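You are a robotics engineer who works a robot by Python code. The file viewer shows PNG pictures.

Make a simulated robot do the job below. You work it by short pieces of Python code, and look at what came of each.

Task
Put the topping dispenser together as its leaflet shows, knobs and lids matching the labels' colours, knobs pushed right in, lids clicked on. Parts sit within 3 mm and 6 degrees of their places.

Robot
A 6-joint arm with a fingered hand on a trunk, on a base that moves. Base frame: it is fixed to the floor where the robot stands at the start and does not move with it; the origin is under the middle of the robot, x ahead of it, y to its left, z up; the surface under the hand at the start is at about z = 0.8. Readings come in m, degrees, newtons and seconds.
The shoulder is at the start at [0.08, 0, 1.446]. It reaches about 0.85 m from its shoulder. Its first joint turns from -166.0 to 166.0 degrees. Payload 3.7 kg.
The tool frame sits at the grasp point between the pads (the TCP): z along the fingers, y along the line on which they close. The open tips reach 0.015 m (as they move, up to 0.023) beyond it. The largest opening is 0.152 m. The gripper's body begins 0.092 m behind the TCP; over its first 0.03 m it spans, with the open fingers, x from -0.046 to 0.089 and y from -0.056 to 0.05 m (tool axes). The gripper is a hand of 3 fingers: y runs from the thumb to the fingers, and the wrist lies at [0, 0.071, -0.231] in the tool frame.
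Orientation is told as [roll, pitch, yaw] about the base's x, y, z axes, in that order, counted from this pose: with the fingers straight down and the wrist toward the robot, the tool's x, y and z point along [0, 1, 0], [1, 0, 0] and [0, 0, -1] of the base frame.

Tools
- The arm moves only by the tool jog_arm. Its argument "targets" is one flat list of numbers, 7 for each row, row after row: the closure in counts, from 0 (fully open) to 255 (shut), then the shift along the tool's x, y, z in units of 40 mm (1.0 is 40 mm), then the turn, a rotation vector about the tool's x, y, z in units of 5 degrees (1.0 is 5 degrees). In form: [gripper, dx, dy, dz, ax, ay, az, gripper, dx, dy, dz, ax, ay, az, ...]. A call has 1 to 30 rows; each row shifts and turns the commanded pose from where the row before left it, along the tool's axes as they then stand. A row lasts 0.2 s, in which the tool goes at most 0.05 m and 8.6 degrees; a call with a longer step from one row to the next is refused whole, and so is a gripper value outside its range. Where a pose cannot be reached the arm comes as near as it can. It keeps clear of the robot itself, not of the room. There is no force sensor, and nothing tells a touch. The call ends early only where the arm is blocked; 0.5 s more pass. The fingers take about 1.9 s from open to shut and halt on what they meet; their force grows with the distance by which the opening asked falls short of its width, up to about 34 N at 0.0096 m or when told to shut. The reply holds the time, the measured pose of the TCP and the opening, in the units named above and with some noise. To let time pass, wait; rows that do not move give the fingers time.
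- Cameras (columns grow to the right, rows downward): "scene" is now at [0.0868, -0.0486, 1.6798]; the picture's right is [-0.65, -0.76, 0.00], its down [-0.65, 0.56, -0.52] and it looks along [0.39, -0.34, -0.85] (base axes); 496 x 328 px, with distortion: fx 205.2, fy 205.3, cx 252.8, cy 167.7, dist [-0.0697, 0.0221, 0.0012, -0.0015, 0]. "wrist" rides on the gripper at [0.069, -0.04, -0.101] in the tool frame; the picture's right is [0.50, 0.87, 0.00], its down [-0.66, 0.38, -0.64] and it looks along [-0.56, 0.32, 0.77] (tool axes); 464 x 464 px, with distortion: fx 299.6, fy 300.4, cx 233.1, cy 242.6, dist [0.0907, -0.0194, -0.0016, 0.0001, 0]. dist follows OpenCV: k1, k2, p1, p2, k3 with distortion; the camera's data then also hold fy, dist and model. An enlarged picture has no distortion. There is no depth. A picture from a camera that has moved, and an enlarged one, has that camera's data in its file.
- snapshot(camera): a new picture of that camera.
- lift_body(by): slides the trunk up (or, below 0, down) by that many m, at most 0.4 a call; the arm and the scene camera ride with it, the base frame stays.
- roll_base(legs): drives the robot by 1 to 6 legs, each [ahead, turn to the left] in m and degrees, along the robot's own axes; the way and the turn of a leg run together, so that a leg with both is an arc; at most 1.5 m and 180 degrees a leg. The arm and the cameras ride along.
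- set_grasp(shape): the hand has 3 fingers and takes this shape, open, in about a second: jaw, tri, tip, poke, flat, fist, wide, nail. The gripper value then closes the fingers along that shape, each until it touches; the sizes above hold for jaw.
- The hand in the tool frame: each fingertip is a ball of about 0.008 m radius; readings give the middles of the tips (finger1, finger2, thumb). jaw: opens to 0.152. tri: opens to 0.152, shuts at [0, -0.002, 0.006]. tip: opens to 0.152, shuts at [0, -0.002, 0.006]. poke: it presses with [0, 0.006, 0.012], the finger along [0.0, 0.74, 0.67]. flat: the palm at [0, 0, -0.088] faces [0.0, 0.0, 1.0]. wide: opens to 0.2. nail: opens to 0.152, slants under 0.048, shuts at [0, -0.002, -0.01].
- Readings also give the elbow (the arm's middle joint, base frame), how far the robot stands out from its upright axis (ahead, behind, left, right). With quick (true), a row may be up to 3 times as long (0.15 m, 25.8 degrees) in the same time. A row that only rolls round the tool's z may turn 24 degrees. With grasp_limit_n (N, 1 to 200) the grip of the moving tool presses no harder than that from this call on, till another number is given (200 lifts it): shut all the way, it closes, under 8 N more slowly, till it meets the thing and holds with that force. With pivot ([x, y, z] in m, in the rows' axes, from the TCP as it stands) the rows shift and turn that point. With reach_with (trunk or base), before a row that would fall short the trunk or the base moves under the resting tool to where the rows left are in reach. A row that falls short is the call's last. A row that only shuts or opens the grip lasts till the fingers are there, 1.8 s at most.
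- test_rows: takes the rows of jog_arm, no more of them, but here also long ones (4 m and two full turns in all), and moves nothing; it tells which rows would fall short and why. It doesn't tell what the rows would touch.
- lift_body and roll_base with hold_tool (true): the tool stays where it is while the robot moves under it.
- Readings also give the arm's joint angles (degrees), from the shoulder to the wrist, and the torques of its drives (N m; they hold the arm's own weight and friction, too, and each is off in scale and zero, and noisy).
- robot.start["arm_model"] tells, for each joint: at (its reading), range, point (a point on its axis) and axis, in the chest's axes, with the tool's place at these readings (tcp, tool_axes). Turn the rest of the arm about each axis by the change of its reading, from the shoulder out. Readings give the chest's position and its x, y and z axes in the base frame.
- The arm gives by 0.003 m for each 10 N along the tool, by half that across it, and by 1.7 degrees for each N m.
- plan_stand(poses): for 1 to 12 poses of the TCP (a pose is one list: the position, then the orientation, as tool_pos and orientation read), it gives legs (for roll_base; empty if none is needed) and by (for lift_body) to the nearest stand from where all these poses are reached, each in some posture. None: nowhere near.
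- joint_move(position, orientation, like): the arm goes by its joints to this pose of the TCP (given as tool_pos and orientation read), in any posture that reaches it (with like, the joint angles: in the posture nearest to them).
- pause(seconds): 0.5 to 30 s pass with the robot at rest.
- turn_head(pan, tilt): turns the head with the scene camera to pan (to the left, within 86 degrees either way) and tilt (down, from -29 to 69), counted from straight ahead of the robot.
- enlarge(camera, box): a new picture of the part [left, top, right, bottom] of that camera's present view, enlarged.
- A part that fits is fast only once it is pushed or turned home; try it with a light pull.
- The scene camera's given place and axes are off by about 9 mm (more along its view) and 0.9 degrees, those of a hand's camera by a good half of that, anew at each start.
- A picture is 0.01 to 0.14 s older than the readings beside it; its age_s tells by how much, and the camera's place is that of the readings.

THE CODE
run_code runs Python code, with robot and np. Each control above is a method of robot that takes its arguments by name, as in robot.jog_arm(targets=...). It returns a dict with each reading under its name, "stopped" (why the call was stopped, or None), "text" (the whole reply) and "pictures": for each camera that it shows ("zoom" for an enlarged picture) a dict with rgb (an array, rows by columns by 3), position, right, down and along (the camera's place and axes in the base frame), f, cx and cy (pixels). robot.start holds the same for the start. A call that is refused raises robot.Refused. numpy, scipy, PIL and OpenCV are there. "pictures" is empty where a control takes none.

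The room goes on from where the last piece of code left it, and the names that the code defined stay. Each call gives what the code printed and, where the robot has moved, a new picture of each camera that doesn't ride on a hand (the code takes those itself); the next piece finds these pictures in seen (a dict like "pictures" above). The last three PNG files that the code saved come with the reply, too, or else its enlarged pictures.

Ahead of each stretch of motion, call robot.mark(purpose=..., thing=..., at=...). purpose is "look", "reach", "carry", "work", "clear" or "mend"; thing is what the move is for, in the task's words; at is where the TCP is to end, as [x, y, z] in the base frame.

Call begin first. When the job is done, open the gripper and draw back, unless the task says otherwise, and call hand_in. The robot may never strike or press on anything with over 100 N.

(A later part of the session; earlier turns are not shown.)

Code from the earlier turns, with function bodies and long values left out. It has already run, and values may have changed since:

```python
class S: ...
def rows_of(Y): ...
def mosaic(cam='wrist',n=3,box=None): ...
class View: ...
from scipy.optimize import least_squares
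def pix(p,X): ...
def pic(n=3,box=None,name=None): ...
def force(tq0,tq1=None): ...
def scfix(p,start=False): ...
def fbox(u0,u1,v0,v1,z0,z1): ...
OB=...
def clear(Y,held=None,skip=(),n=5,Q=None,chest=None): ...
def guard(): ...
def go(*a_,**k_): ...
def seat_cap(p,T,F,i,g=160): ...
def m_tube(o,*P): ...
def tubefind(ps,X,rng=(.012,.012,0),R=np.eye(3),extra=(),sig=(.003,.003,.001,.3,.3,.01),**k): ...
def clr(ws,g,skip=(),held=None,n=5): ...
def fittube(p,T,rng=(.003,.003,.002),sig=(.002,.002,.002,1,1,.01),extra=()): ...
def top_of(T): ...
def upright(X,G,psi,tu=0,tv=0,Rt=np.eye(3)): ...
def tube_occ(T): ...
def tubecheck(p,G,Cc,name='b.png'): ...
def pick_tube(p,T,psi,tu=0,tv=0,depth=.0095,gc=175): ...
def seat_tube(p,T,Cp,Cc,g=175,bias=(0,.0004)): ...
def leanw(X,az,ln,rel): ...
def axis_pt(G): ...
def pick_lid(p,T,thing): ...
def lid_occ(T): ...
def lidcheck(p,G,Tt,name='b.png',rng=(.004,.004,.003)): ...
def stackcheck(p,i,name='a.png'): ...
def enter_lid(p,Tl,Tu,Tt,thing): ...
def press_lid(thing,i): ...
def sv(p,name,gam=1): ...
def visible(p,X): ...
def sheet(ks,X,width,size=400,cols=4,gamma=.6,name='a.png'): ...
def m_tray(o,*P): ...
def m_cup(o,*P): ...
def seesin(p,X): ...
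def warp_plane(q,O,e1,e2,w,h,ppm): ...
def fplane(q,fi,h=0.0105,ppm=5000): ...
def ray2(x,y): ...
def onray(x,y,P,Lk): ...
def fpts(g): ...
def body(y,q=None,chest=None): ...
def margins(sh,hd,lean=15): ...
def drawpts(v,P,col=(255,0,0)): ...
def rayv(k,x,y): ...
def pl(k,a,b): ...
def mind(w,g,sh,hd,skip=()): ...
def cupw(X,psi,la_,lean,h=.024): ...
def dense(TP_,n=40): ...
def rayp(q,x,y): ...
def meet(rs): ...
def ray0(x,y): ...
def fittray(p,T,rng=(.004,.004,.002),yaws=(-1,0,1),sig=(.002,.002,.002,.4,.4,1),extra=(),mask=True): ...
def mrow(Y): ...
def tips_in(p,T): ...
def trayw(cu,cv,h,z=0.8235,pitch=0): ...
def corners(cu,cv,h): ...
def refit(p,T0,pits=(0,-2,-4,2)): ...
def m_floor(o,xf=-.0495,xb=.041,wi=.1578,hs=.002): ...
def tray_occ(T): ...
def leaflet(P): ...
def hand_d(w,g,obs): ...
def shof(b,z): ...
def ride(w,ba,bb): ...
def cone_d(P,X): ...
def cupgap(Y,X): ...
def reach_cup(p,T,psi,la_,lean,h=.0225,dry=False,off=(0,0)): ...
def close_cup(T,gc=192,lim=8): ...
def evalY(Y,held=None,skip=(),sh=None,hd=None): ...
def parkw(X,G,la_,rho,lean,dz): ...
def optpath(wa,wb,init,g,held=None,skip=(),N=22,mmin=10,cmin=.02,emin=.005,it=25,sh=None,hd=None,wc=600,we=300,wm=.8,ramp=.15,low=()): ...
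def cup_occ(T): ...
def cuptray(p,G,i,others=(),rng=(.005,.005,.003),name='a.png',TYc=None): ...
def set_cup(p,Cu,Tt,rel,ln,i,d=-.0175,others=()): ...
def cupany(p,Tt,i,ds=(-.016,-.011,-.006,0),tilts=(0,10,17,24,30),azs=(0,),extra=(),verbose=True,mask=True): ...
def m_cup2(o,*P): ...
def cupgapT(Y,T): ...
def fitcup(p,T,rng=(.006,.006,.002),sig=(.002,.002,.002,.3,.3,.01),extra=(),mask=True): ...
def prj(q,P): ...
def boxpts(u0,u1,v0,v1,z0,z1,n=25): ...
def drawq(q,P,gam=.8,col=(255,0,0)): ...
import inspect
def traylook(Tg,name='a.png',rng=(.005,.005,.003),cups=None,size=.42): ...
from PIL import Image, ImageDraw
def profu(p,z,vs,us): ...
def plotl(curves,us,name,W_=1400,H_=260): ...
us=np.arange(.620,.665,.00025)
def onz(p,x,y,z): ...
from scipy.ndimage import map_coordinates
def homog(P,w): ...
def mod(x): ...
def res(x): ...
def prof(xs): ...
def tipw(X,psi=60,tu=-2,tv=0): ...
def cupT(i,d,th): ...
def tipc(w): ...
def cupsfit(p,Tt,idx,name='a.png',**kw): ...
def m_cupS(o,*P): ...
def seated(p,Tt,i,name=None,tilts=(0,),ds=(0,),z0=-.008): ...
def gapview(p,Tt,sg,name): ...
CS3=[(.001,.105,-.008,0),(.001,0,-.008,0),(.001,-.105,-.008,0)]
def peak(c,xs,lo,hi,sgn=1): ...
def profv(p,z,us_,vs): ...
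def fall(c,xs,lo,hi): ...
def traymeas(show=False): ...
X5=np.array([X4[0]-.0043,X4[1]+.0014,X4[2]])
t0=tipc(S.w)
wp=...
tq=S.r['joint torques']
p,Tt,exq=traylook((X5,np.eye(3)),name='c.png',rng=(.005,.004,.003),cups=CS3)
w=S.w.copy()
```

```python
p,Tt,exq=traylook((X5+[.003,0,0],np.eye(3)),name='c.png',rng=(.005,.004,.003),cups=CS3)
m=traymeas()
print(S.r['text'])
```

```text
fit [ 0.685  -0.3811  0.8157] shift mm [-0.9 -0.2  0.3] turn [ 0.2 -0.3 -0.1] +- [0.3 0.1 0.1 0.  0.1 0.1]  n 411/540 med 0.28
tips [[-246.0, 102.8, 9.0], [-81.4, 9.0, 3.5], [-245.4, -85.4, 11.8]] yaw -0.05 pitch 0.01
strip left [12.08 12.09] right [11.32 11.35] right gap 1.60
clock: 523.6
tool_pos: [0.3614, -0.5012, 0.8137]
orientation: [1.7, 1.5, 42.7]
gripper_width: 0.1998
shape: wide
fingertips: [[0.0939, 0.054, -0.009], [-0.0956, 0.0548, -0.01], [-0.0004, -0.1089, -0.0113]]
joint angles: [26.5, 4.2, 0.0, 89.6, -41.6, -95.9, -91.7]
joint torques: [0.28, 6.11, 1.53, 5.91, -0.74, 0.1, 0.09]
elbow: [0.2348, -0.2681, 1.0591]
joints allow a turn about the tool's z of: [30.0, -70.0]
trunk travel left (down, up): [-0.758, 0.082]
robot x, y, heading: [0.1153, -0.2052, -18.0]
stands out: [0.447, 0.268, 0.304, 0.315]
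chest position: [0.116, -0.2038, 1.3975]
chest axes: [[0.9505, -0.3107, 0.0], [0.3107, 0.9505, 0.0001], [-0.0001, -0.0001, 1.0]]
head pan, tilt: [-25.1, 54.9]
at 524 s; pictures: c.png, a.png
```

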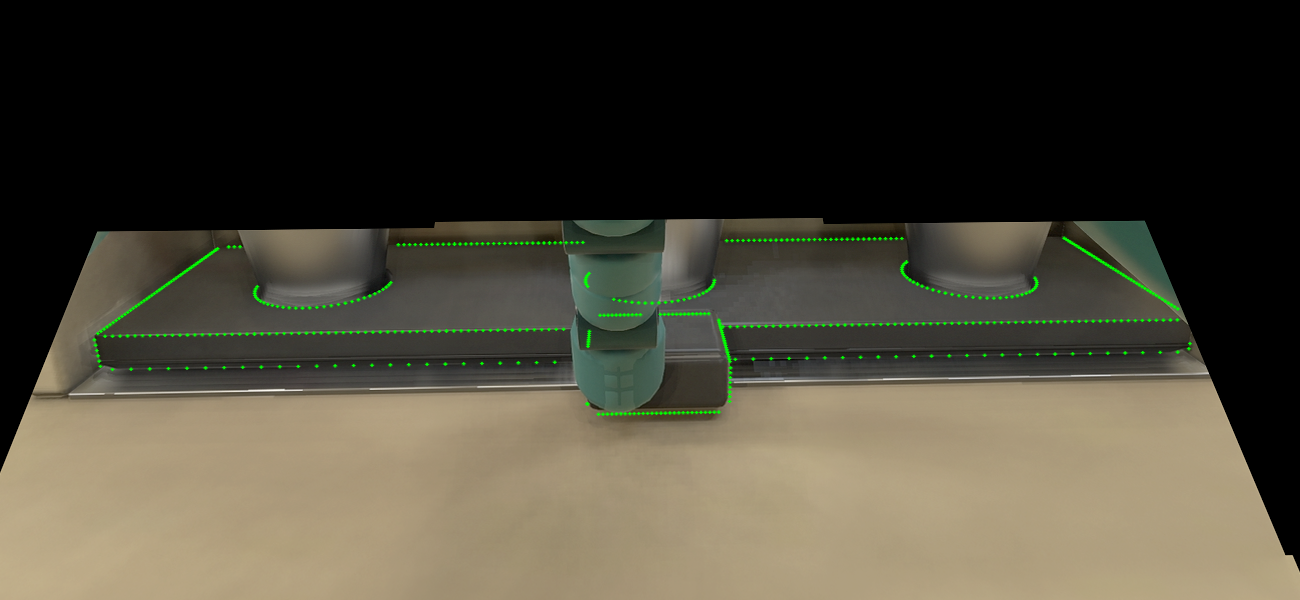

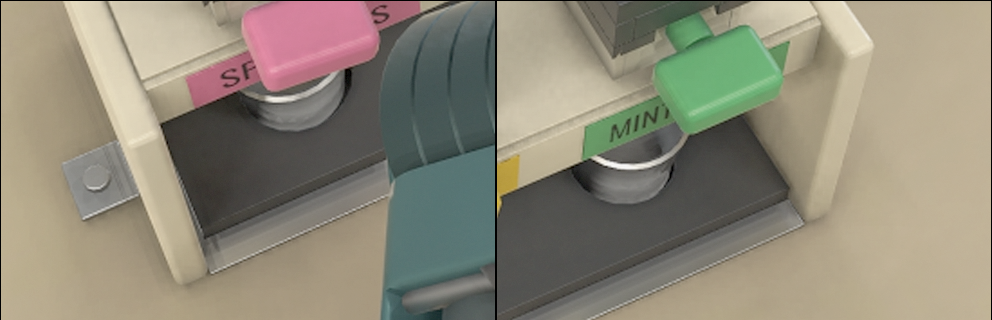

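```python
def rimfit(s_,c0,zr=.8443,rr=.0229,a0=110,a1=250):
    an=np.radians(np.arange(a0,a1+1,4.));rs=np.arange(-.004,.0041,.0002);c=np.array(c0,float);r=rr
    im=s_['rgb'].astype(np.float32).mean(2)
    for it in range(4):
        pts=[]
        for a in an:
            P=np.c_[c[0]+(rr+rs)*np.cos(a),c[1]+(rr+rs)*np.sin(a),np.full(len(rs),zr)];q=np.array(pix(s_,P));q=q.T if q.shape[0]==2 else q
            pr=map_coordinates(im,[q[:,1],q[:,0]],order=1);rgb=np.array([map_coordinates(s_['rgb'][...,k].astype(np.float32),[q[:,1],q[:,0]],order=1) for k in range(3)])
            if (np.ptp(rgb,axis=0)).max()>45: continue
            w_=np.maximum(0,pr-(pr.max()+np.median(pr))/2)
            if pr.max()-np.median(pr)<15: continue
            pts.append((P[:,:2]*w_[:,None]).sum(0)/w_.sum())
        pts=np.array(pts);c=least_squares(lambda x:np.linalg.norm(pts-x,axis=1)-rr,c,loss='soft_l1',f_scale=.0002).x
    e=np.linalg.norm(pts-c,axis=1)-rr
    return c,len(pts),np.median(np.abs(e))*1e3
def cupscene(boxes=([205,196,245,222],[260,172,300,198]),idx=(0,2)):
    for b,i in zip(boxes,idx):
        s_=scfix(mosaic('scene',1,b));v0=-.382+.105*(1-i)
        vf={0:np.arange(-.29,-.24,.002),1:np.arange(-.44,-.41,.002),2:np.arange(-.52,-.47,.002)}[i]
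        f=peak(np.log(profu(s_,.8062,vf,us)+1),us,.629,.634)
        c,n,e=rimfit(s_,[.683,v0]);print('cup',i,'rim centre',c.round(4),'n',n,'res %.2f'%e,'u behind floor edge %.1f'%((c[0]-f)*1e3),'v off %.1f'%((c[1]-v0)*1e3))
cupscene()
```

```text
cup 0 rim centre [ 0.6848 -0.2762] n 12 res 0.08 u behind floor edge 53.0 v off 0.8
cup 2 rim centre [ 0.6841 -0.4885] n 26 res 0.05 u behind floor edge 52.3 v off -1.5
at 524 s; pictures: 2535_zoom.png, 2537_zoom.png
```

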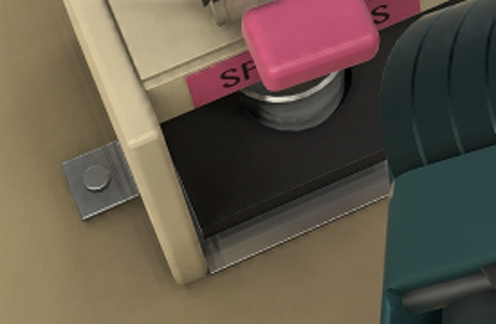

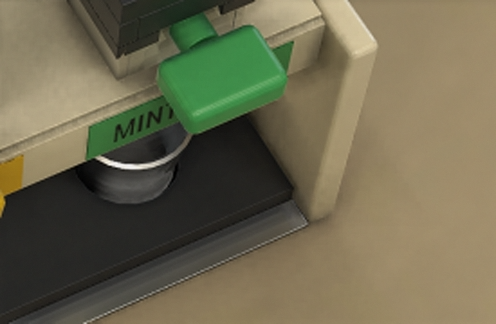

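```python
X6=np.array([X5[0]+.0036,X5[1],X5[2]]);print((tipc(S.w)-X6)*1e3,tips_in(p,Tt)[1])
wp=[np.r_[tipw(X6+[-.089,.010,.008],60,-1.5),0,.006],np.r_[tipw(X6+[-.082,.009,.021],60,0),0,.01],np.r_[tipw(X6+[-.042,.008,.019],60,1.5),0,.012],np.r_[tipw(X6+[-.0325,.008,.014],60,1.5),0,.004],np.r_[tipw(X6+[-.032,.008,.0085],60,1.5),0,.002]]
Y=go(wp,'mend','tray',dry=True,blend=.4);print(np.array([(tipc(y[:6])-X6)*1e3 for y in Y]).round(1))
r=go(wp,'mend','tray',blend=.4);tq=S.r['joint torques']
p,Tt,exq=traylook((X6,np.eye(3)),name='c.png',rng=(.005,.004,.003),cups=CS3)
m=traymeas()
pz2=pic(1,[195,330,275,410]);View(pz2,Tt[0]+Tt[1]@[-.04,.008,.005],.05,size=600,gamma=.6).save('b.png')
```

```text
[-83.5  11.    1. ] [-81.4   9.    3.5]
rows 13 ikerr 0.0000 margins [137.  70.  54. 123.  18.  79.] maxstep [1. 1. 2. 0. 1. 1.] elbow minz 1.06 qend [ 24.  11.  81. -39. -94. -87.]
elbow x min 0.132
[[-83.5  11.    1. ]
 [-85.7  10.6   3.8]
 [-87.8   9.9   9.5]
 [-82.9   9.2  18.7]
 [-73.1   8.8  20.6]
 [-62.    8.5  20. ]
 [-50.8   8.2  19.4]
 [-41.6   8.   18.6]
 [-38.    8.   16.9]
 [-34.6   8.   15.1]
 [-32.5   8.   13.3]
 [-32.3   8.   11.5]
 [-32.1   8.    9.6]
 [-32.    8.    8.5]]
rows 13 ikerr 0.0000 margins [137.  70.  54. 123.  18.  79.] maxstep [1. 1. 2. 0. 1. 1.] elbow minz 1.06 qend [ 24.  11.  81. -39. -94. -87.]
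elbow x min 0.132
cmd [ 0.5508 -0.3766  0.8138 60.      1.5     0.    ] meas-cmd mm/deg [-4.6  1.4 -1.7  0.1 -0.5 -0.1] width 0.1998 q [ 24.2  10.7  81.6 -39.8 -94.2 -87.1] 
tips [[0.0939, 0.054, -0.009], [-0.0951, 0.055, -0.0099], [-0.0004, -0.1089, -0.0113]] chest [ 0.1713 -0.1601  1.3975] tq [0.67, 7.8, 1.49, 5.73, -0.83, 0.29, 0.08] out [0.499, 0.268, 0.304, 0.318]
fit [ 0.684  -0.382   0.8155] shift mm [-0.  -0.  -0.1] turn [-0.  -0.2 -0.2] +- [0.3 0.1 0.1 0.  0.1 0.1]  n 394/478 med 0.23
tips [[-194.7, 99.3, 4.0], [-30.2, 6.3, 8.6], [-193.9, -88.9, 6.2]] yaw -0.19 pitch -0.51
strip left [12.1  12.08] right [11.32 11.37] right gap 1.62
at 526 s; pictures: scene, c.png, a.png, b.png
```

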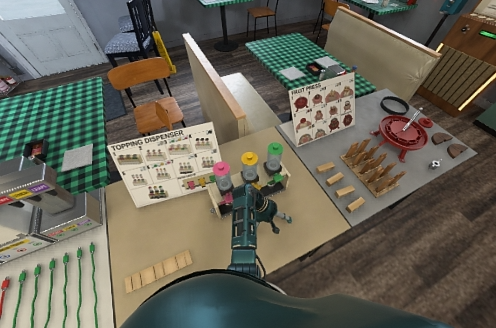

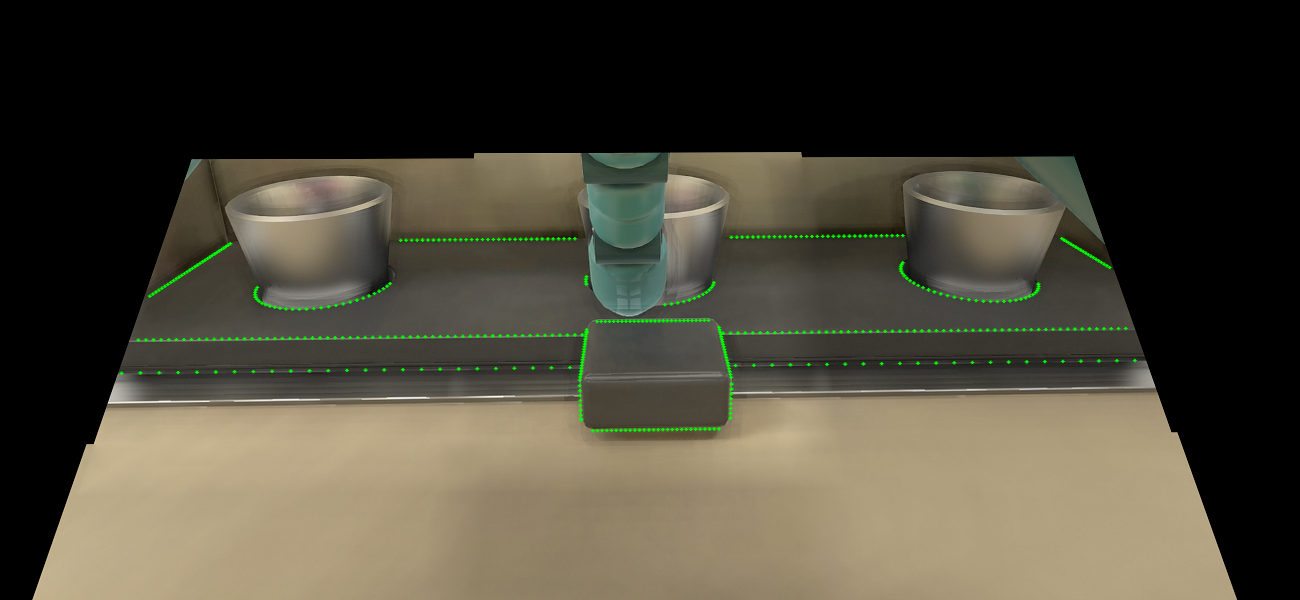

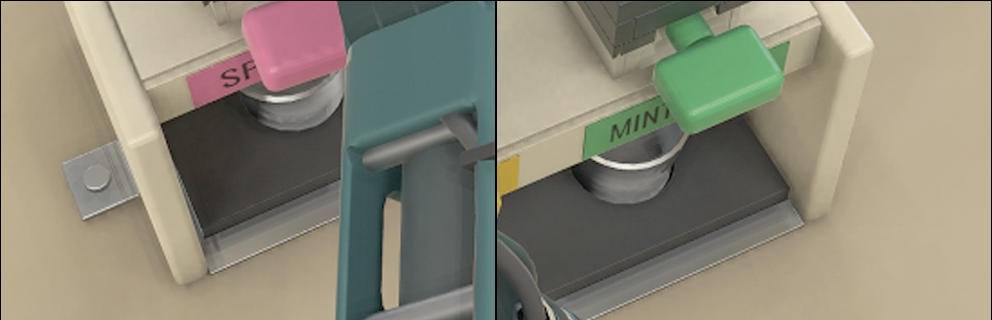

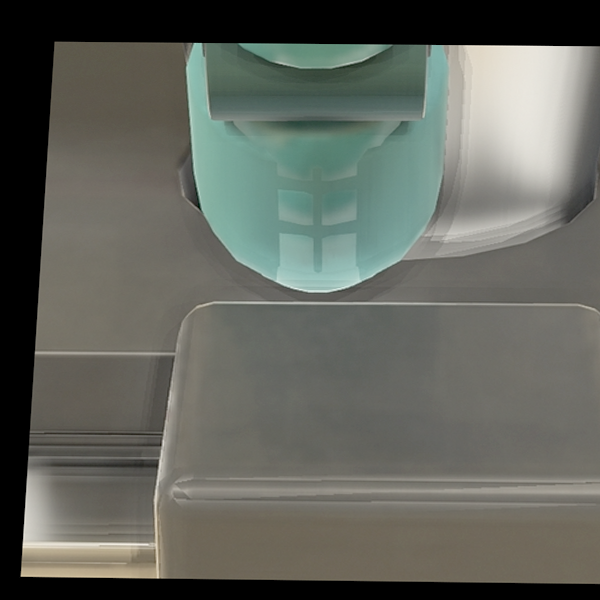

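```python
w=S.w.copy()
r=go([np.r_[.5495,w[1]+.0005,.8113,w[3:],0,.001],np.r_[.5445,w[1]+.0012,.8113,w[3:],0,.001]],'mend','tray',blend=.3);print(force(tq))
p,Tt,exq=traylook((X6-[.002,0,0],np.eye(3)),name='c.png',rng=(.005,.004,.003),cups=CS3)
m=traymeas()
pz2=pic(1,[195,330,275,410]);View(pz2,Tt[0]+Tt[1]@[-.04,.008,.005],.05,size=600,gamma=.6).save('b.png')
```

```text
rows 9 ikerr 0.0000 margins [139.  76.  65. 125.  21.  85.] maxstep [0. 0. 0. 0. 0. 0.] elbow minz 1.07 qend [ 25.  10.  82. -39. -94. -87.]
elbow x min 0.166
cmd [ 0.5445 -0.3754  0.8113 60.      1.5     0.    ] meas-cmd mm/deg [-4.7  1.5  0.5 -0.1 -0.4 -0.3] width 0.1997 q [ 24.5   9.3  82.9 -39.7 -93.9 -87.1] 
tips [[0.0939, 0.054, -0.009], [-0.0935, 0.0551, -0.0087], [-0.0004, -0.1089, -0.0113]] chest [ 0.1715 -0.1601  1.3976] tq [0.64, 5.59, 1.73, 5.51, -0.67, -0.36, -0.17] out [0.491, 0.268, 0.304, 0.316]
[ 2.3 -1.9 -0.2]
fit [ 0.6805 -0.3817  0.8159] shift mm [-0.7  0.1  0.1] turn [ 0.1 -0.2  0.1] +- [0.3 0.1 0.1 0.  0.1 0.1]  n 374/468 med 0.47
tips [[-197.0, 101.2, 1.9], [-34.3, 8.3, 5.5], [-197.1, -87.0, 4.5]] yaw -0.04 pitch -0.31
strip left [7.71 7.67] right [8.57 8.56] right gap 2.08
at 529 s; pictures: scene, c.png, a.png, b.png
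```

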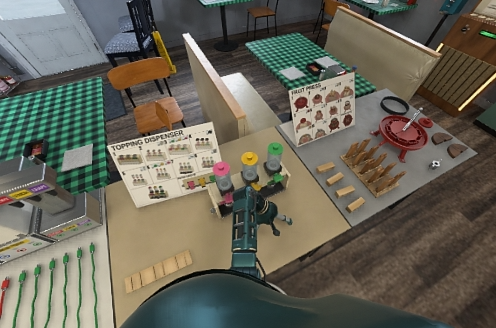

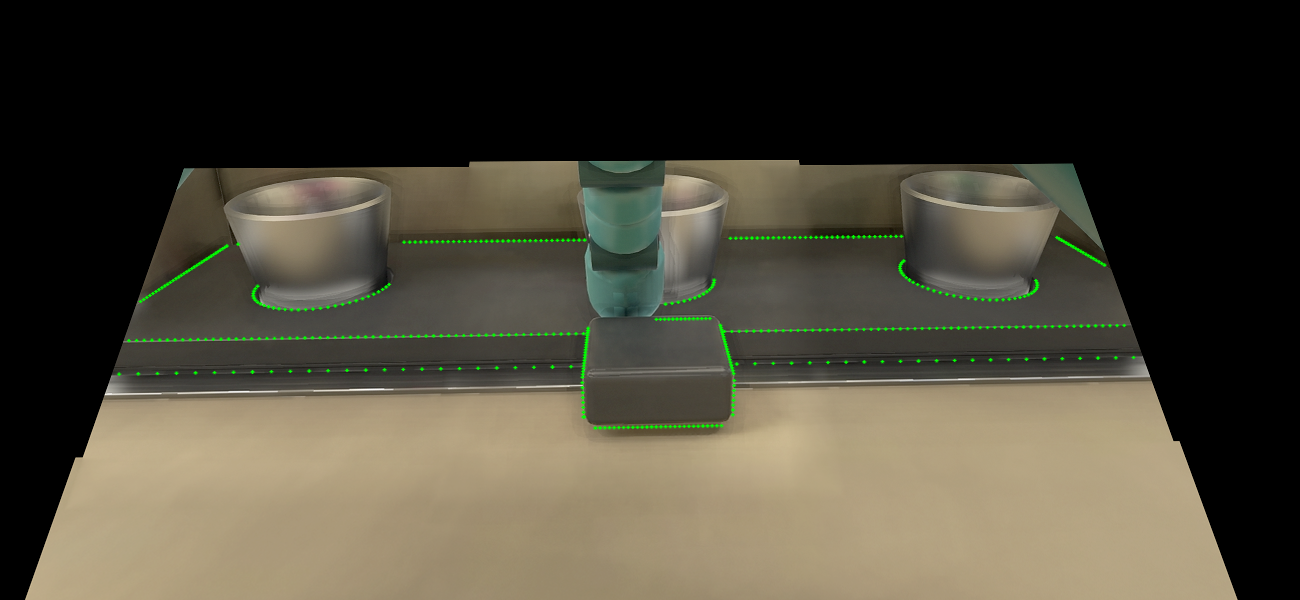

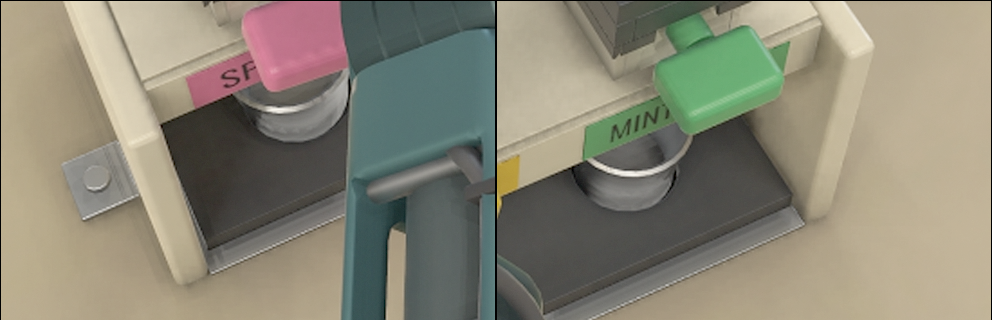

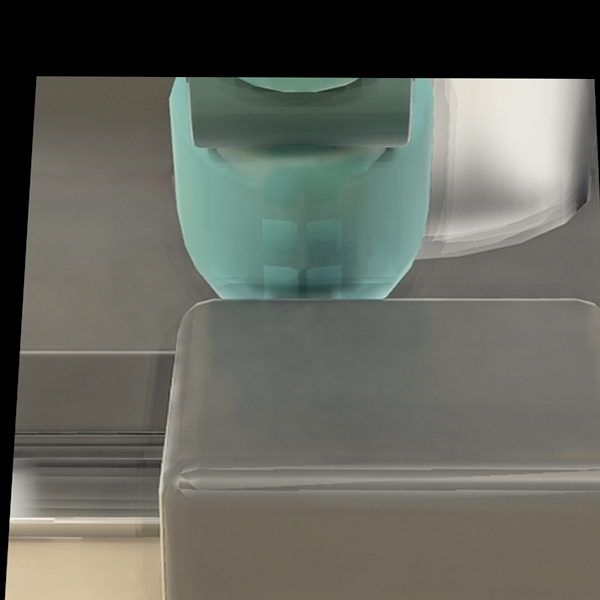

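```python
X7=np.array([X5[0],X5[1]+.0004,X5[2]]);t0=tipc(S.w);print((t0-X7)*1e3)
wp=[np.r_[tipw(t0+[.004,0,.006],60,1.5),0,.003],np.r_[tipw(X7+[-.034,.010,.021],60,1),0,.008],np.r_[tipw(X7+[-.082,.011,.021],60,-1.5),0,.015],np.r_[tipw(X7+[-.096,.011,.008],60,-2),0,.008],np.r_[tipw(X7+[-.094,.011,.0],60,-2),0,.004],np.r_[tipw(X7+[-.088,.011,.0],60,-2),0,.002]]
Y=go(wp,'mend','tray',dry=True,blend=.4);print(np.array([(tipc(y[:6])-X7)*1e3 for y in Y]).round(1))
r=go(wp,'mend','tray',blend=.4);tq=S.r['joint torques']
p,Tt,exq=traylook((X7,np.eye(3)),name='c.png',rng=(.005,.004,.003),cups=CS3)
m=traymeas()
```

```text
[-34.6878   8.8      5.95  ]
rows 16 ikerr 0.0000 margins [136.  69.  53. 123.  17.  78.] maxstep [1. 2. 3. 0. 1. 2.] elbow minz 1.06 qend [ 27.   4.  90. -41. -95. -92.]
elbow x min 0.124
[[-34.7   8.8   6. ]
 [-33.8   8.8   7.3]
 [-32.2   8.8   9.7]
 [-31.1   8.9  12.6]
 [-33.2   9.7  18.6]
 [-42.9  10.2  21. ]
 [-56.9  10.5  21. ]
 [-70.9  10.8  21. ]
 [-82.9  11.   19.7]
 [-88.9  11.   14.6]
 [-94.5  11.    9.3]
 [-95.3  11.    5.2]
 [-94.4  11.    1.5]
 [-92.9  11.    0. ]
 [-91.   11.    0. ]
 [-89.1  11.    0. ]
 [-88.   11.    0. ]]
rows 16 ikerr 0.0000 margins [136.  69.  53. 123.  17.  78.] maxstep [1. 2. 3. 0. 1. 2.] elbow minz 1.06 qend [ 27.   4.  90. -41. -95. -92.]
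elbow x min 0.124
cmd [ 0.4907 -0.3732  0.812  60.     -2.      0.    ] meas-cmd mm/deg [-5.9  2.4 -0.7 -0.1 -0.3 -0.3] width 0.1993 q [ 27.2   2.9  90.9 -41.5 -95.5 -92.2] 
tips [[0.0939, 0.054, -0.009], [-0.0939, 0.0534, -0.0082], [-0.0004, -0.1089, -0.0113]] chest [ 0.1714 -0.1601  1.3975] tq [-0.38, 5.37, 2.08, 5.88, -0.86, 0.09, 0.0] out [0.437, 0.268, 0.304, 0.315]
fit [ 0.6805 -0.3805  0.8166] shift mm [ 1.  -0.  -0.2] turn [ 0.1 -0.3  0.3] +- [0.3 0.1 0.1 0.  0.1 0.1]  n 401/547 med 0.23
tips [[-249.9, 104.4, 7.6], [-88.2, 9.0, 0.4], [-250.6, -83.9, 10.0]] yaw 0.30 pitch -0.01
strip left [7.48 7.5 ] right [8.38 8.26] right gap 2.11
at 532 s; pictures: scene, c.png, a.png
```

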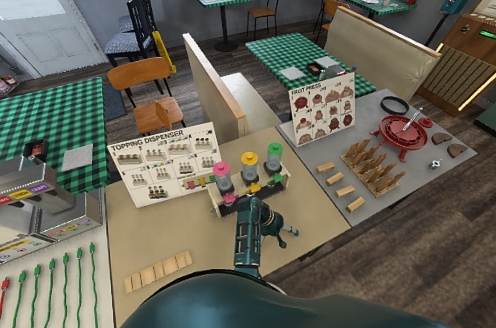

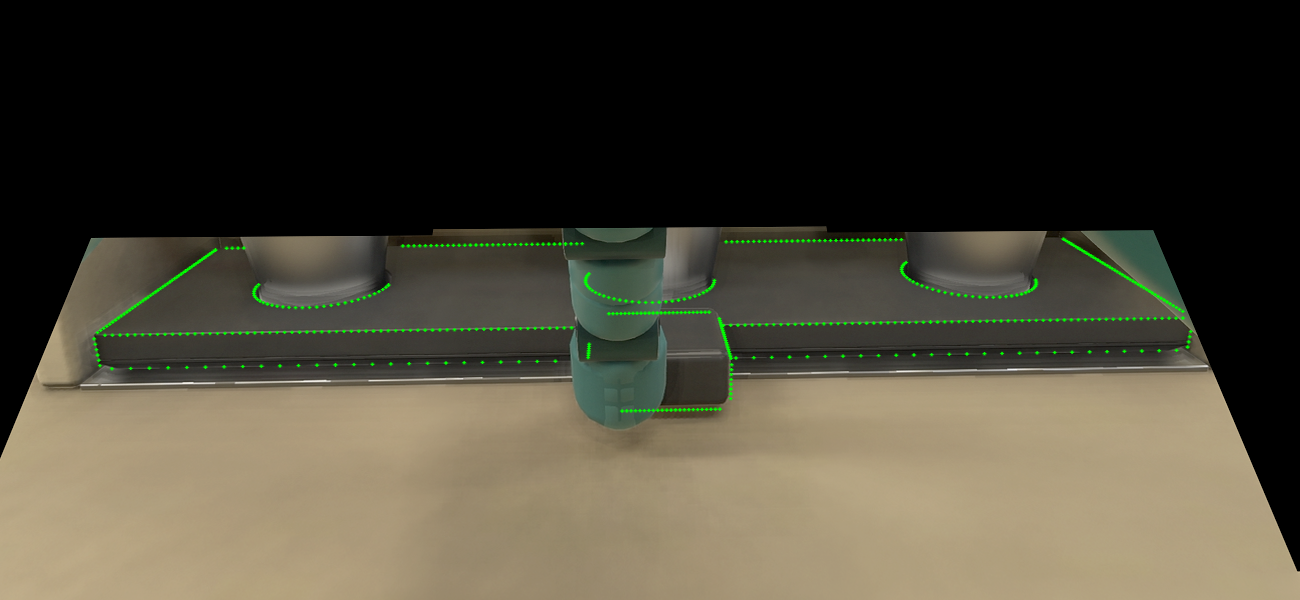

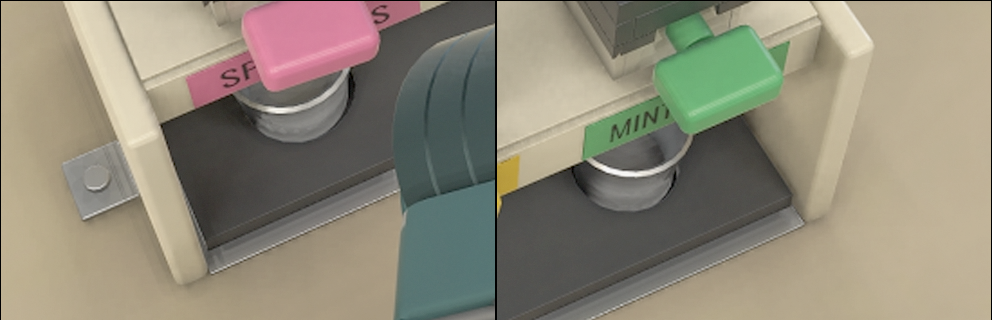

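```python
w=S.w.copy()
r=go([np.r_[.4983,w[1:],0,.0015]],'mend','tray');print(force(tq))
p,Tt,exq=traylook((X7+[.002,0,0],np.eye(3)),name='c.png',rng=(.005,.004,.003),cups=CS3)
m=traymeas();cupscene()
```

```text
rows 8 ikerr 0.0000 margins [137.  70.  57. 123.  19.  80.] maxstep [0. 0. 0. 0. 0. 0.] elbow minz 1.06 qend [ 27.   5.  89. -41. -96. -91.]
elbow x min 0.131
cmd [ 0.4983 -0.3732  0.812  60.     -2.      0.    ] meas-cmd mm/deg [-6.4  3.4 -0.6  0.  -0.3 -0.3] width 0.1992 q [ 26.6   4.   89.5 -41.4 -95.7 -91.5] 
tips [[0.0939, 0.054, -0.009], [-0.0936, 0.0542, -0.0078], [-0.0004, -0.1089, -0.0113]] chest [ 0.1712 -0.1601  1.3975] tq [0.09, 6.7, 1.46, 6.44, -0.78, 0.37, 0.12] out [0.444, 0.268, 0.304, 0.314]
[-1.2  0.7 -1. ]
fit [ 0.68   -0.3809  0.8152] shift mm [0.1 0.2 0.3] turn [ 0.  -0.3  0.3] +- [0.3 0.1 0.1 0.  0.1 0.1]  n 377/533 med 0.23
tips [[-242.7, 104.7, 7.2], [-80.8, 10.4, -0.4], [-243.2, -83.5, 9.6]] yaw 0.27 pitch -0.14
strip left [7.51 7.51] right [8.42 8.41] right gap 2.11
cup 0 rim centre [ 0.6805 -0.2754] n 24 res 0.04 u behind floor edge 48.8 v off 1.6
cup 2 rim centre [ 0.6811 -0.4878] n 30 res 0.05 u behind floor edge 49.3 v off -0.8
at 534 s; pictures: scene, c.png, a.png
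```

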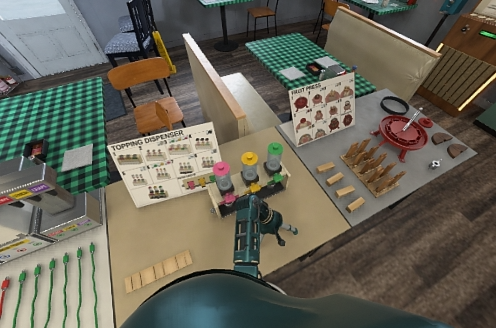

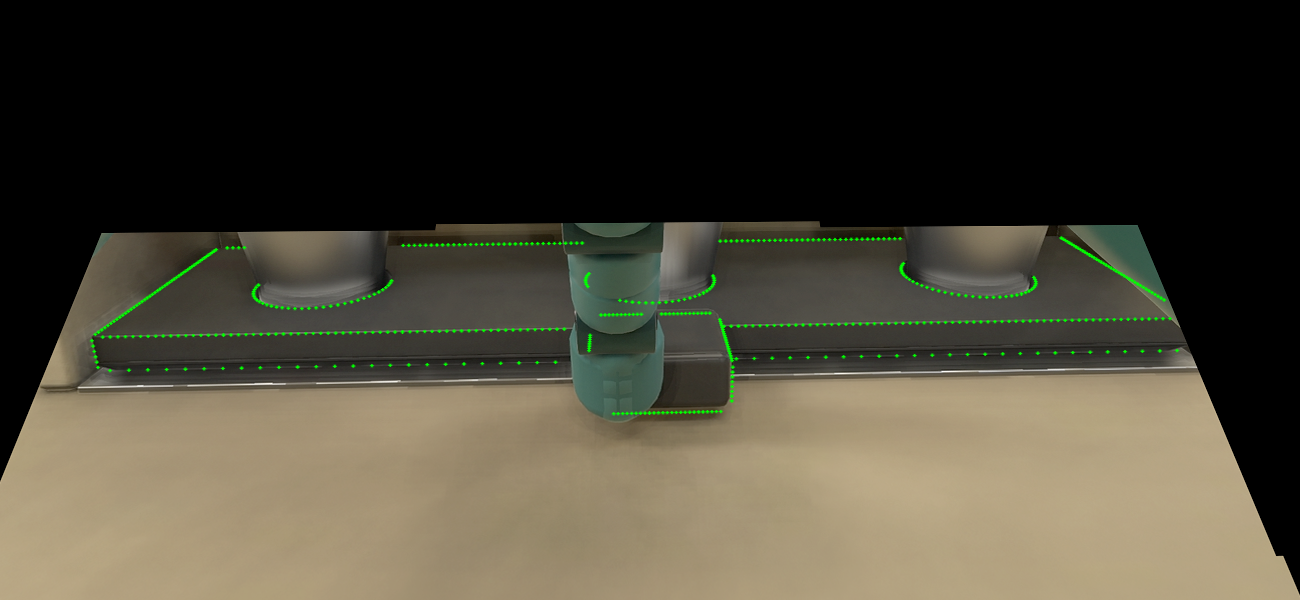

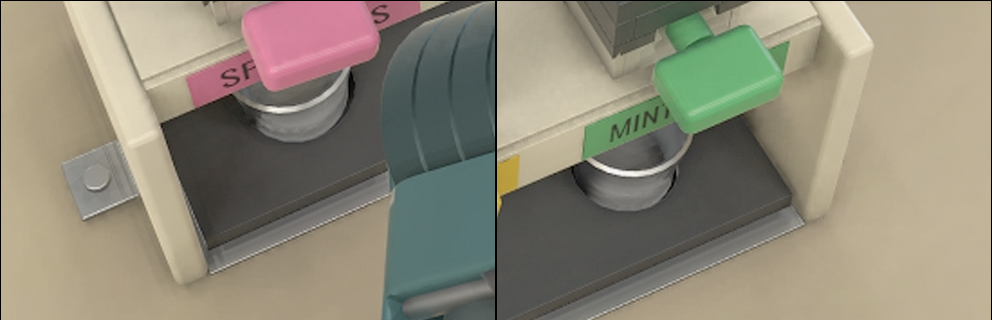

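```python
w=S.w.copy()
r=go([np.r_[w+[.0012,0,0,0,0,0],0,.001]],'mend','tray');print(force(tq))
m=traymeas();cupscene()
```

```text
rows 4 ikerr 0.0000 margins [137.  71.  58. 123.  19.  81.] maxstep [0. 0. 0. 0. 0. 0.] elbow minz 1.06 qend [ 26.   5.  88. -41. -96. -91.]
elbow x min 0.137
cmd [ 0.4995 -0.3732  0.812  60.     -2.      0.    ] meas-cmd mm/deg [-4.7  2.4  0.5 -0.1 -0.3 -0.3] width 0.1994 q [ 26.4   4.2  89.1 -41.4 -95.7 -91.3] 
tips [[0.0939, 0.054, -0.009], [-0.0942, 0.054, -0.0089], [-0.0004, -0.1089, -0.0113]] chest [ 0.1711 -0.1601  1.3975] tq [-0.41, 6.43, 1.73, 5.79, -0.68, 0.41, 0.07] out [0.446, 0.268, 0.304, 0.314]
[-1.2  0.2  0.3]
strip left [12.44 12.48] right [12.2 12.2] right gap 1.98
cup 0 rim centre [ 0.6852 -0.2755] n 10 res 0.04 u behind floor edge 53.4 v off 1.5
cup 2 rim centre [ 0.6847 -0.488 ] n 25 res 0.05 u behind floor edge 52.9 v off -1.0
at 535 s; pictures: scene, a.png
```

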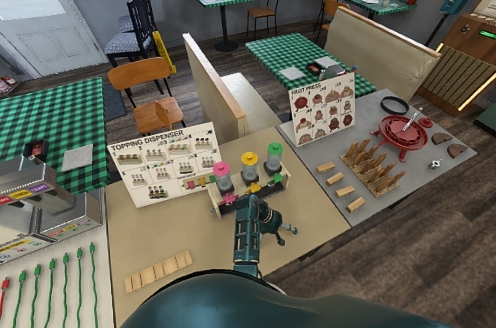

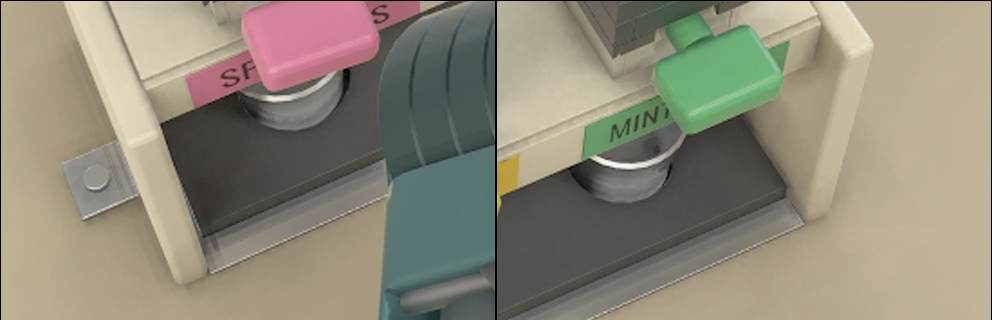

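```python
p,Tt,exq=traylook((X7+[.004,0,0],np.eye(3)),name='c.png',rng=(.005,.004,.003),cups=CS3)
pz2=pic(1,[195,330,275,410]);View(pz2,Tt[0]+Tt[1]@[-.072,.008,0],.06,size=600,gamma=.6).save('b.png')
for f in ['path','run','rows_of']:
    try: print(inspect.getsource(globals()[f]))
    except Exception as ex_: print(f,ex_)
w=S.w.copy();Y=go([np.r_[w+[.0012,0,0,0,0,0],0,.001]],'mend','tray',dry=True);print(np.round(rows_of(Y),4))
```

```text
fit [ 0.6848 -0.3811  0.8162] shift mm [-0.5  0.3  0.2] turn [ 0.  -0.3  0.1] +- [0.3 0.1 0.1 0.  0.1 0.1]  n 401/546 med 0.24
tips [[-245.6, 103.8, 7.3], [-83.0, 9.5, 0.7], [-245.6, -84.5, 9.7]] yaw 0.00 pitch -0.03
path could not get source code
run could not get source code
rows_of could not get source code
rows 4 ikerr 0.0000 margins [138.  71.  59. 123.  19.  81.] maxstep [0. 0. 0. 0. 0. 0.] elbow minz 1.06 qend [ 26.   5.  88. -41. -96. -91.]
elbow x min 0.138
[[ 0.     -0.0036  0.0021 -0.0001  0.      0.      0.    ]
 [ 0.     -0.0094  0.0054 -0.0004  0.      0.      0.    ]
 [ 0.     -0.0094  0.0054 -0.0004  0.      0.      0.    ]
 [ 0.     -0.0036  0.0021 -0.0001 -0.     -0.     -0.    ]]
at 535 s; pictures: c.png, b.png
```

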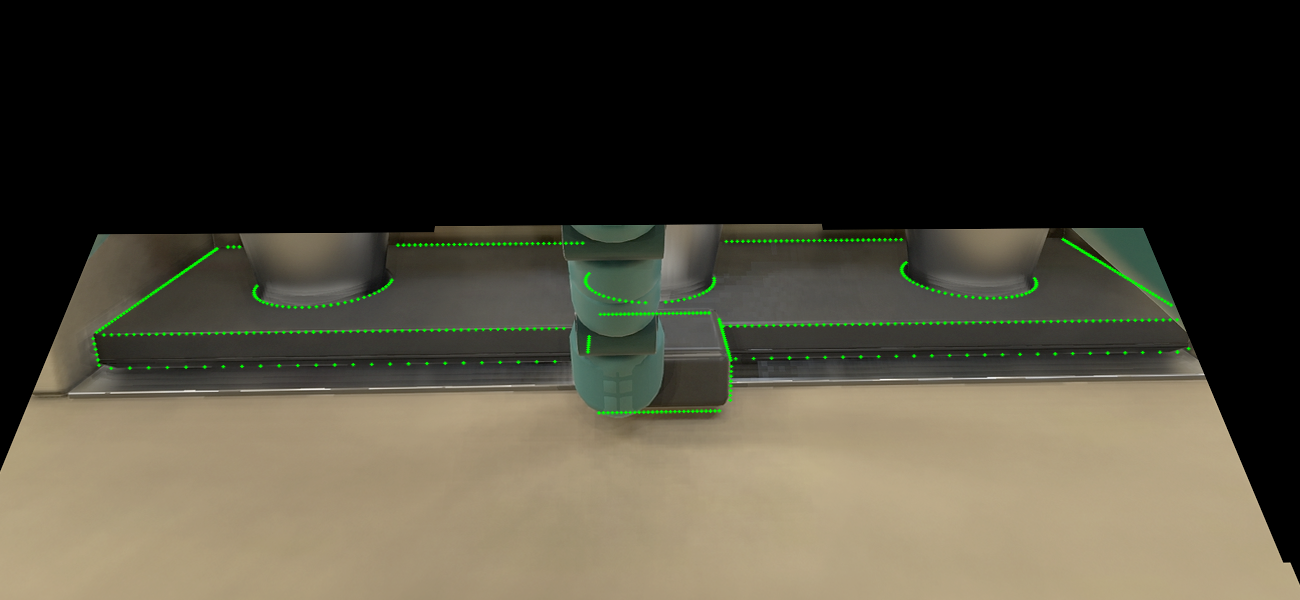

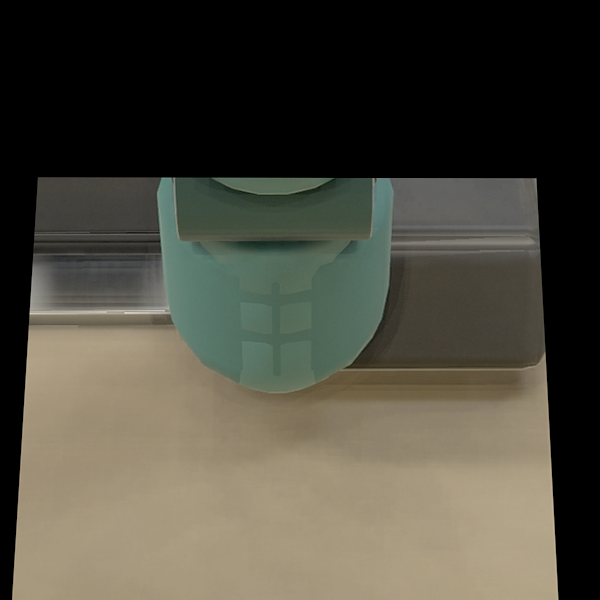

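```python
X8=np.array([X5[0]+.0036,X5[1]+.0004,X5[2]])
wp=[np.r_[tipw(X8+[-.089,.009,.008],60,-1.5),0,.006],np.r_[tipw(X8+[-.082,.007,.021],60,0),0,.01],np.r_[tipw(X8+[-.042,.004,.019],60,1.5),0,.012],np.r_[tipw(X8+[-.0325,.003,.014],60,1.5),0,.004],np.r_[tipw(X8+[-.032,.003,.0085],60,1.5),0,.002]]
vv=wp[-1][1];print(wp[-1])
wp+=[np.r_[.5498,vv,.8113,60,1.5,0,0,.001],np.r_[.5467,vv,.8113,60,1.5,0,0,.001]]
Y=go(wp,'mend','tray',dry=True,blend=.3);print(np.array([(tipc(y[:6])-X8)*1e3 for y in Y]).round(1))
r=go(wp,'mend','tray',blend=.3)
p,Tt,exq=traylook((X8-[.0015,0,0],np.eye(3)),name='c.png',rng=(.005,.004,.003),cups=CS3)
m=traymeas();cupscene()
```

```text
[ 0.5508 -0.3812  0.8138 60.      1.5     0.      0.      0.002 ]
rows 19 ikerr 0.0000 margins [136.  70.  54. 123.  18.  78.] maxstep [1. 2. 2. 0. 1. 1.] elbow minz 1.06 qend [ 25.  11.  81. -39. -93. -87.]
elbow x min 0.132
[[-82.8  11.    0. ]
 [-85.3  10.2   3.3]
 [-88.3   9.    8.5]
 [-83.6   7.5  18. ]
 [-74.2   6.4  20.6]
 [-62.9   5.6  20. ]
 [-51.7   4.7  19.5]
 [-41.7   4.   18.7]
 [-38.2   3.6  17. ]
 [-34.8   3.2  15.2]
 [-32.4   3.   13.4]
 [-32.3   3.   11.5]
 [-32.1   3.    9.6]
 [-32.1   3.    8.1]
 [-32.5   3.    7.2]
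 [-32.8   3.    6.3]
 [-33.5   3.    6. ]
 [-34.5   3.    6. ]
 [-35.4   3.    6. ]
 [-36.1   3.    6. ]]
rows 19 ikerr 0.0000 margins [136.  70.  54. 123.  18.  78.] maxstep [1. 2. 2. 0. 1. 1.] elbow minz 1.06 qend [ 25.  11.  81. -39. -93. -87.]
elbow x min 0.132
cmd [ 0.5467 -0.3812  0.8113 60.      1.5     0.    ] meas-cmd mm/deg [-6.4  3.  -0.1 -0.  -0.3 -0.2] width 0.1998 q [ 25.2  10.2  81.7 -39.6 -93.2 -87.4] 
tips [[0.0939, 0.054, -0.009], [-0.0954, 0.0545, -0.0086], [-0.0004, -0.1089, -0.0113]] chest [ 0.1714 -0.16    1.3976] tq [0.36, 6.7, 1.65, 5.94, -0.79, 0.14, -0.06] out [0.494, 0.268, 0.304, 0.322]
fit [ 0.6814 -0.3815  0.8165] shift mm [-1.4  0.3  0.2] turn [-0.  -0.3 -0.2] +- [0.4 0.1 0.1 0.  0.1 0.1]  n 357/476 med 0.30
tips [[-196.6, 94.9, 2.4], [-32.1, 1.2, 5.3], [-195.9, -93.3, 4.6]] yaw -0.16 pitch -0.12
strip left [10.47 10.49] right [9.46 9.44] right gap 2.05
cup 0 rim centre [ 0.6831 -0.2756] n 17 res 0.12 u behind floor edge 51.4 v off 1.4
cup 2 rim centre [ 0.682  -0.4881] n 29 res 0.04 u behind floor edge 50.2 v off -1.1
at 539 s; pictures: scene, c.png, a.png
```

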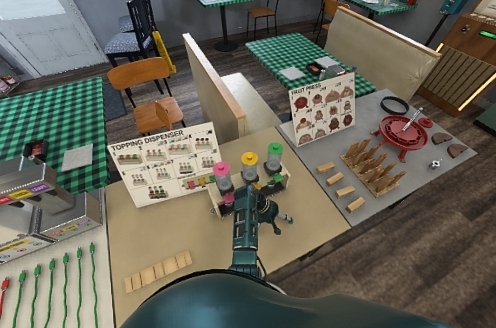

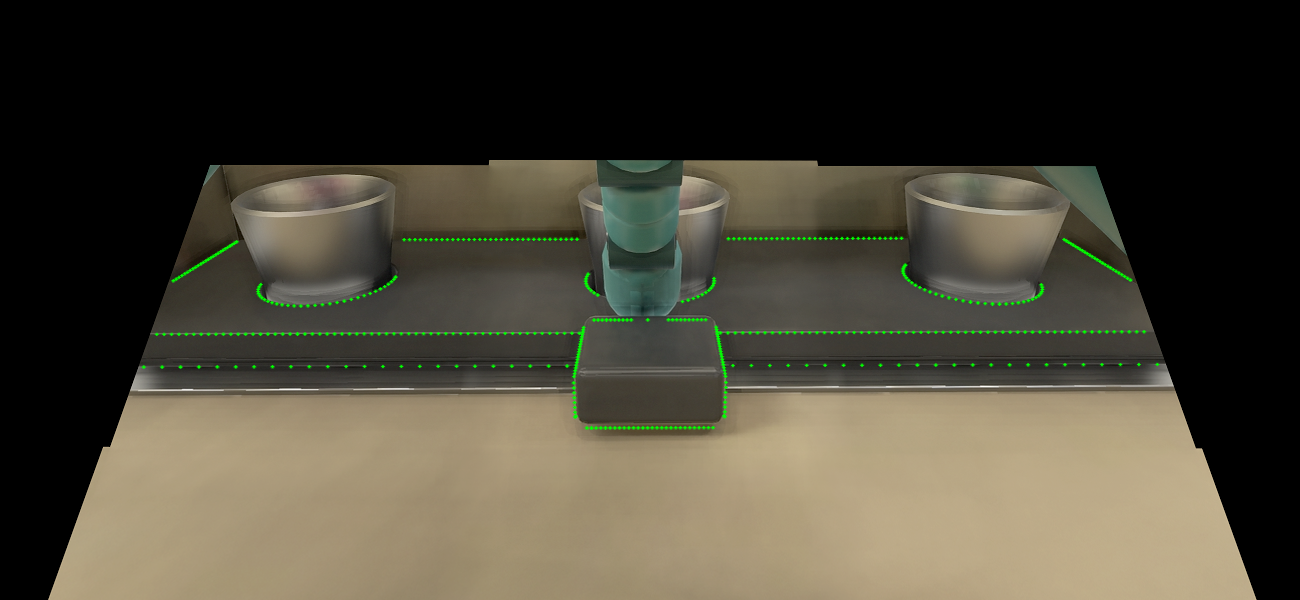

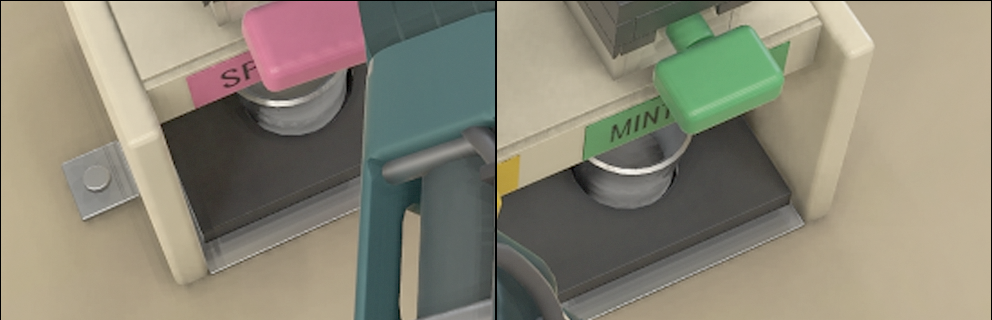

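```python
t0=tipc(S.w);X9=t0-np.array([-.0335,.0015,.0055])
wp=[np.r_[tipw(t0+[.003,0,.006],60,1.5),0,.003],np.r_[tipw(X9+[-.034,.001,.022],60,1.5),0,.008],np.r_[tipw(X9+[-.075,.0,.040],60,3),0,.025],[.425,-.382,.90,60,8,0,0,.035]]
Y=go(wp,'clear','tray',dry=True,blend=.4);print(np.array([(tipc(y[:6])-X9)*1e3 for y in Y]).round(1));mrow(Y)
OB['tray']=fbox(.6415,.7215,-.538,-.226,.80,.8165);OB['handle']=fbox(.6095,.6415,-.400,-.364,.80,.8213)
Ym=np.array(Y)+np.r_[np.array([.6815,-.382,.8165])-X9,0,0,0,0];print(cupgapT(Ym,cupT(1,-.001,0)));clear(Ym[3:],n=6)
print(robot.test_rows(targets=[float(x) for x in np.ravel(rows_of(Y))])['text'])
```

```text
rows 9 ikerr 0.0000 margins [123.  58.  24. 125.  17.  62.] maxstep [ 4.  5. 10.  2.  1.  5.] elbow minz 1.05 qend [  41.   -8.  123.  -34.  -98. -110.]
elbow x min 0.069
[[ -33.5    1.5    5.5]
 [ -32.7    1.5    7.1]
 [ -31.4    1.5    9.8]
 [ -31.4    1.4   14.2]
 [ -35.8    1.    22. ]
 [ -56.8    0.4   32. ]
 [ -81.7    0.1   45.7]
 [-110.6    0.3   68.9]
 [-139.8    0.6   92.4]
 [-157.2    0.7  106.4]]
[22, 21, 21, 20, 19, 18, 18, 17, 16, 16]
[6.1, 5.0, 3.3, 2.5, 5.6, 25.8, 52.9, 88.2, 124.8, 146.9]
clear: ['handle/finger 4@0', 'tray/finger 5@0', 'table/finger 13@0', 'top/finger 21@1', 'k1/finger 27@1', 'k1/palm 31@0']
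every row is in reach
fingertips at the last pose, as now bent (base frame): [[0.264, -0.381, 0.901], [0.391, -0.518, 0.923], [0.208, -0.56, 0.904]]
at 539 s; pictures: scene
```

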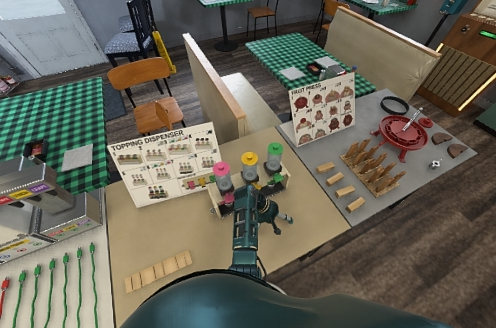

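```python
r=go(wp,'clear','tray',blend=.4)
m=traymeas();cupscene(([205,196,245,222],[235,185,275,211],[260,172,300,198]),(0,1,2))
p=pic(4);PF=p
Image.fromarray((255*(p['rgb'][::-1,::-1]/255.)**.7).astype(np.uint8)).save('b.png')
sc=scfix(mosaic('scene',3,[200,135,305,240]));sv(sc,'c.png',.75)
```

```text
rows 9 ikerr 0.0000 margins [123.  58.  24. 125.  17.  62.] maxstep [ 4.  5. 10.  2.  1.  5.] elbow minz 1.05 qend [  41.   -8.  123.  -34.  -98. -110.]
elbow x min 0.069
cmd [ 0.425 -0.382  0.9   60.     8.     0.   ] meas-cmd mm/deg [-6.6  1.2 -0.5  0.   0.1 -0. ] width 0.1998 q [  42.1   -9.   123.8  -33.9  -97.5 -110.3] 
tips [[0.0939, 0.054, -0.009], [-0.0954, 0.0545, -0.0086], [-0.0004, -0.1089, -0.0113]] chest [ 0.1711 -0.16    1.3975] tq [0.08, 2.57, 1.36, 6.31, -0.81, 0.55, -0.01] out [0.369, 0.268, 0.304, 0.326]
strip left [10.48 10.55] right [9.44 9.47] right gap 1.80
cup 0 rim centre [ 0.6833 -0.2758] n 20 res 0.04 u behind floor edge 51.4 v off 1.2
cup 1 rim centre [ 0.6822 -0.3832] n 24 res 0.03 u behind floor edge 50.7 v off -1.2
cup 2 rim centre [ 0.6821 -0.4882] n 28 res 0.05 u behind floor edge 50.2 v off -1.2
c.png (924, 1101, 3) scene [ 0.272 -0.194  1.637]
at 542 s; pictures: scene, a.png, b.png, c.png
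```

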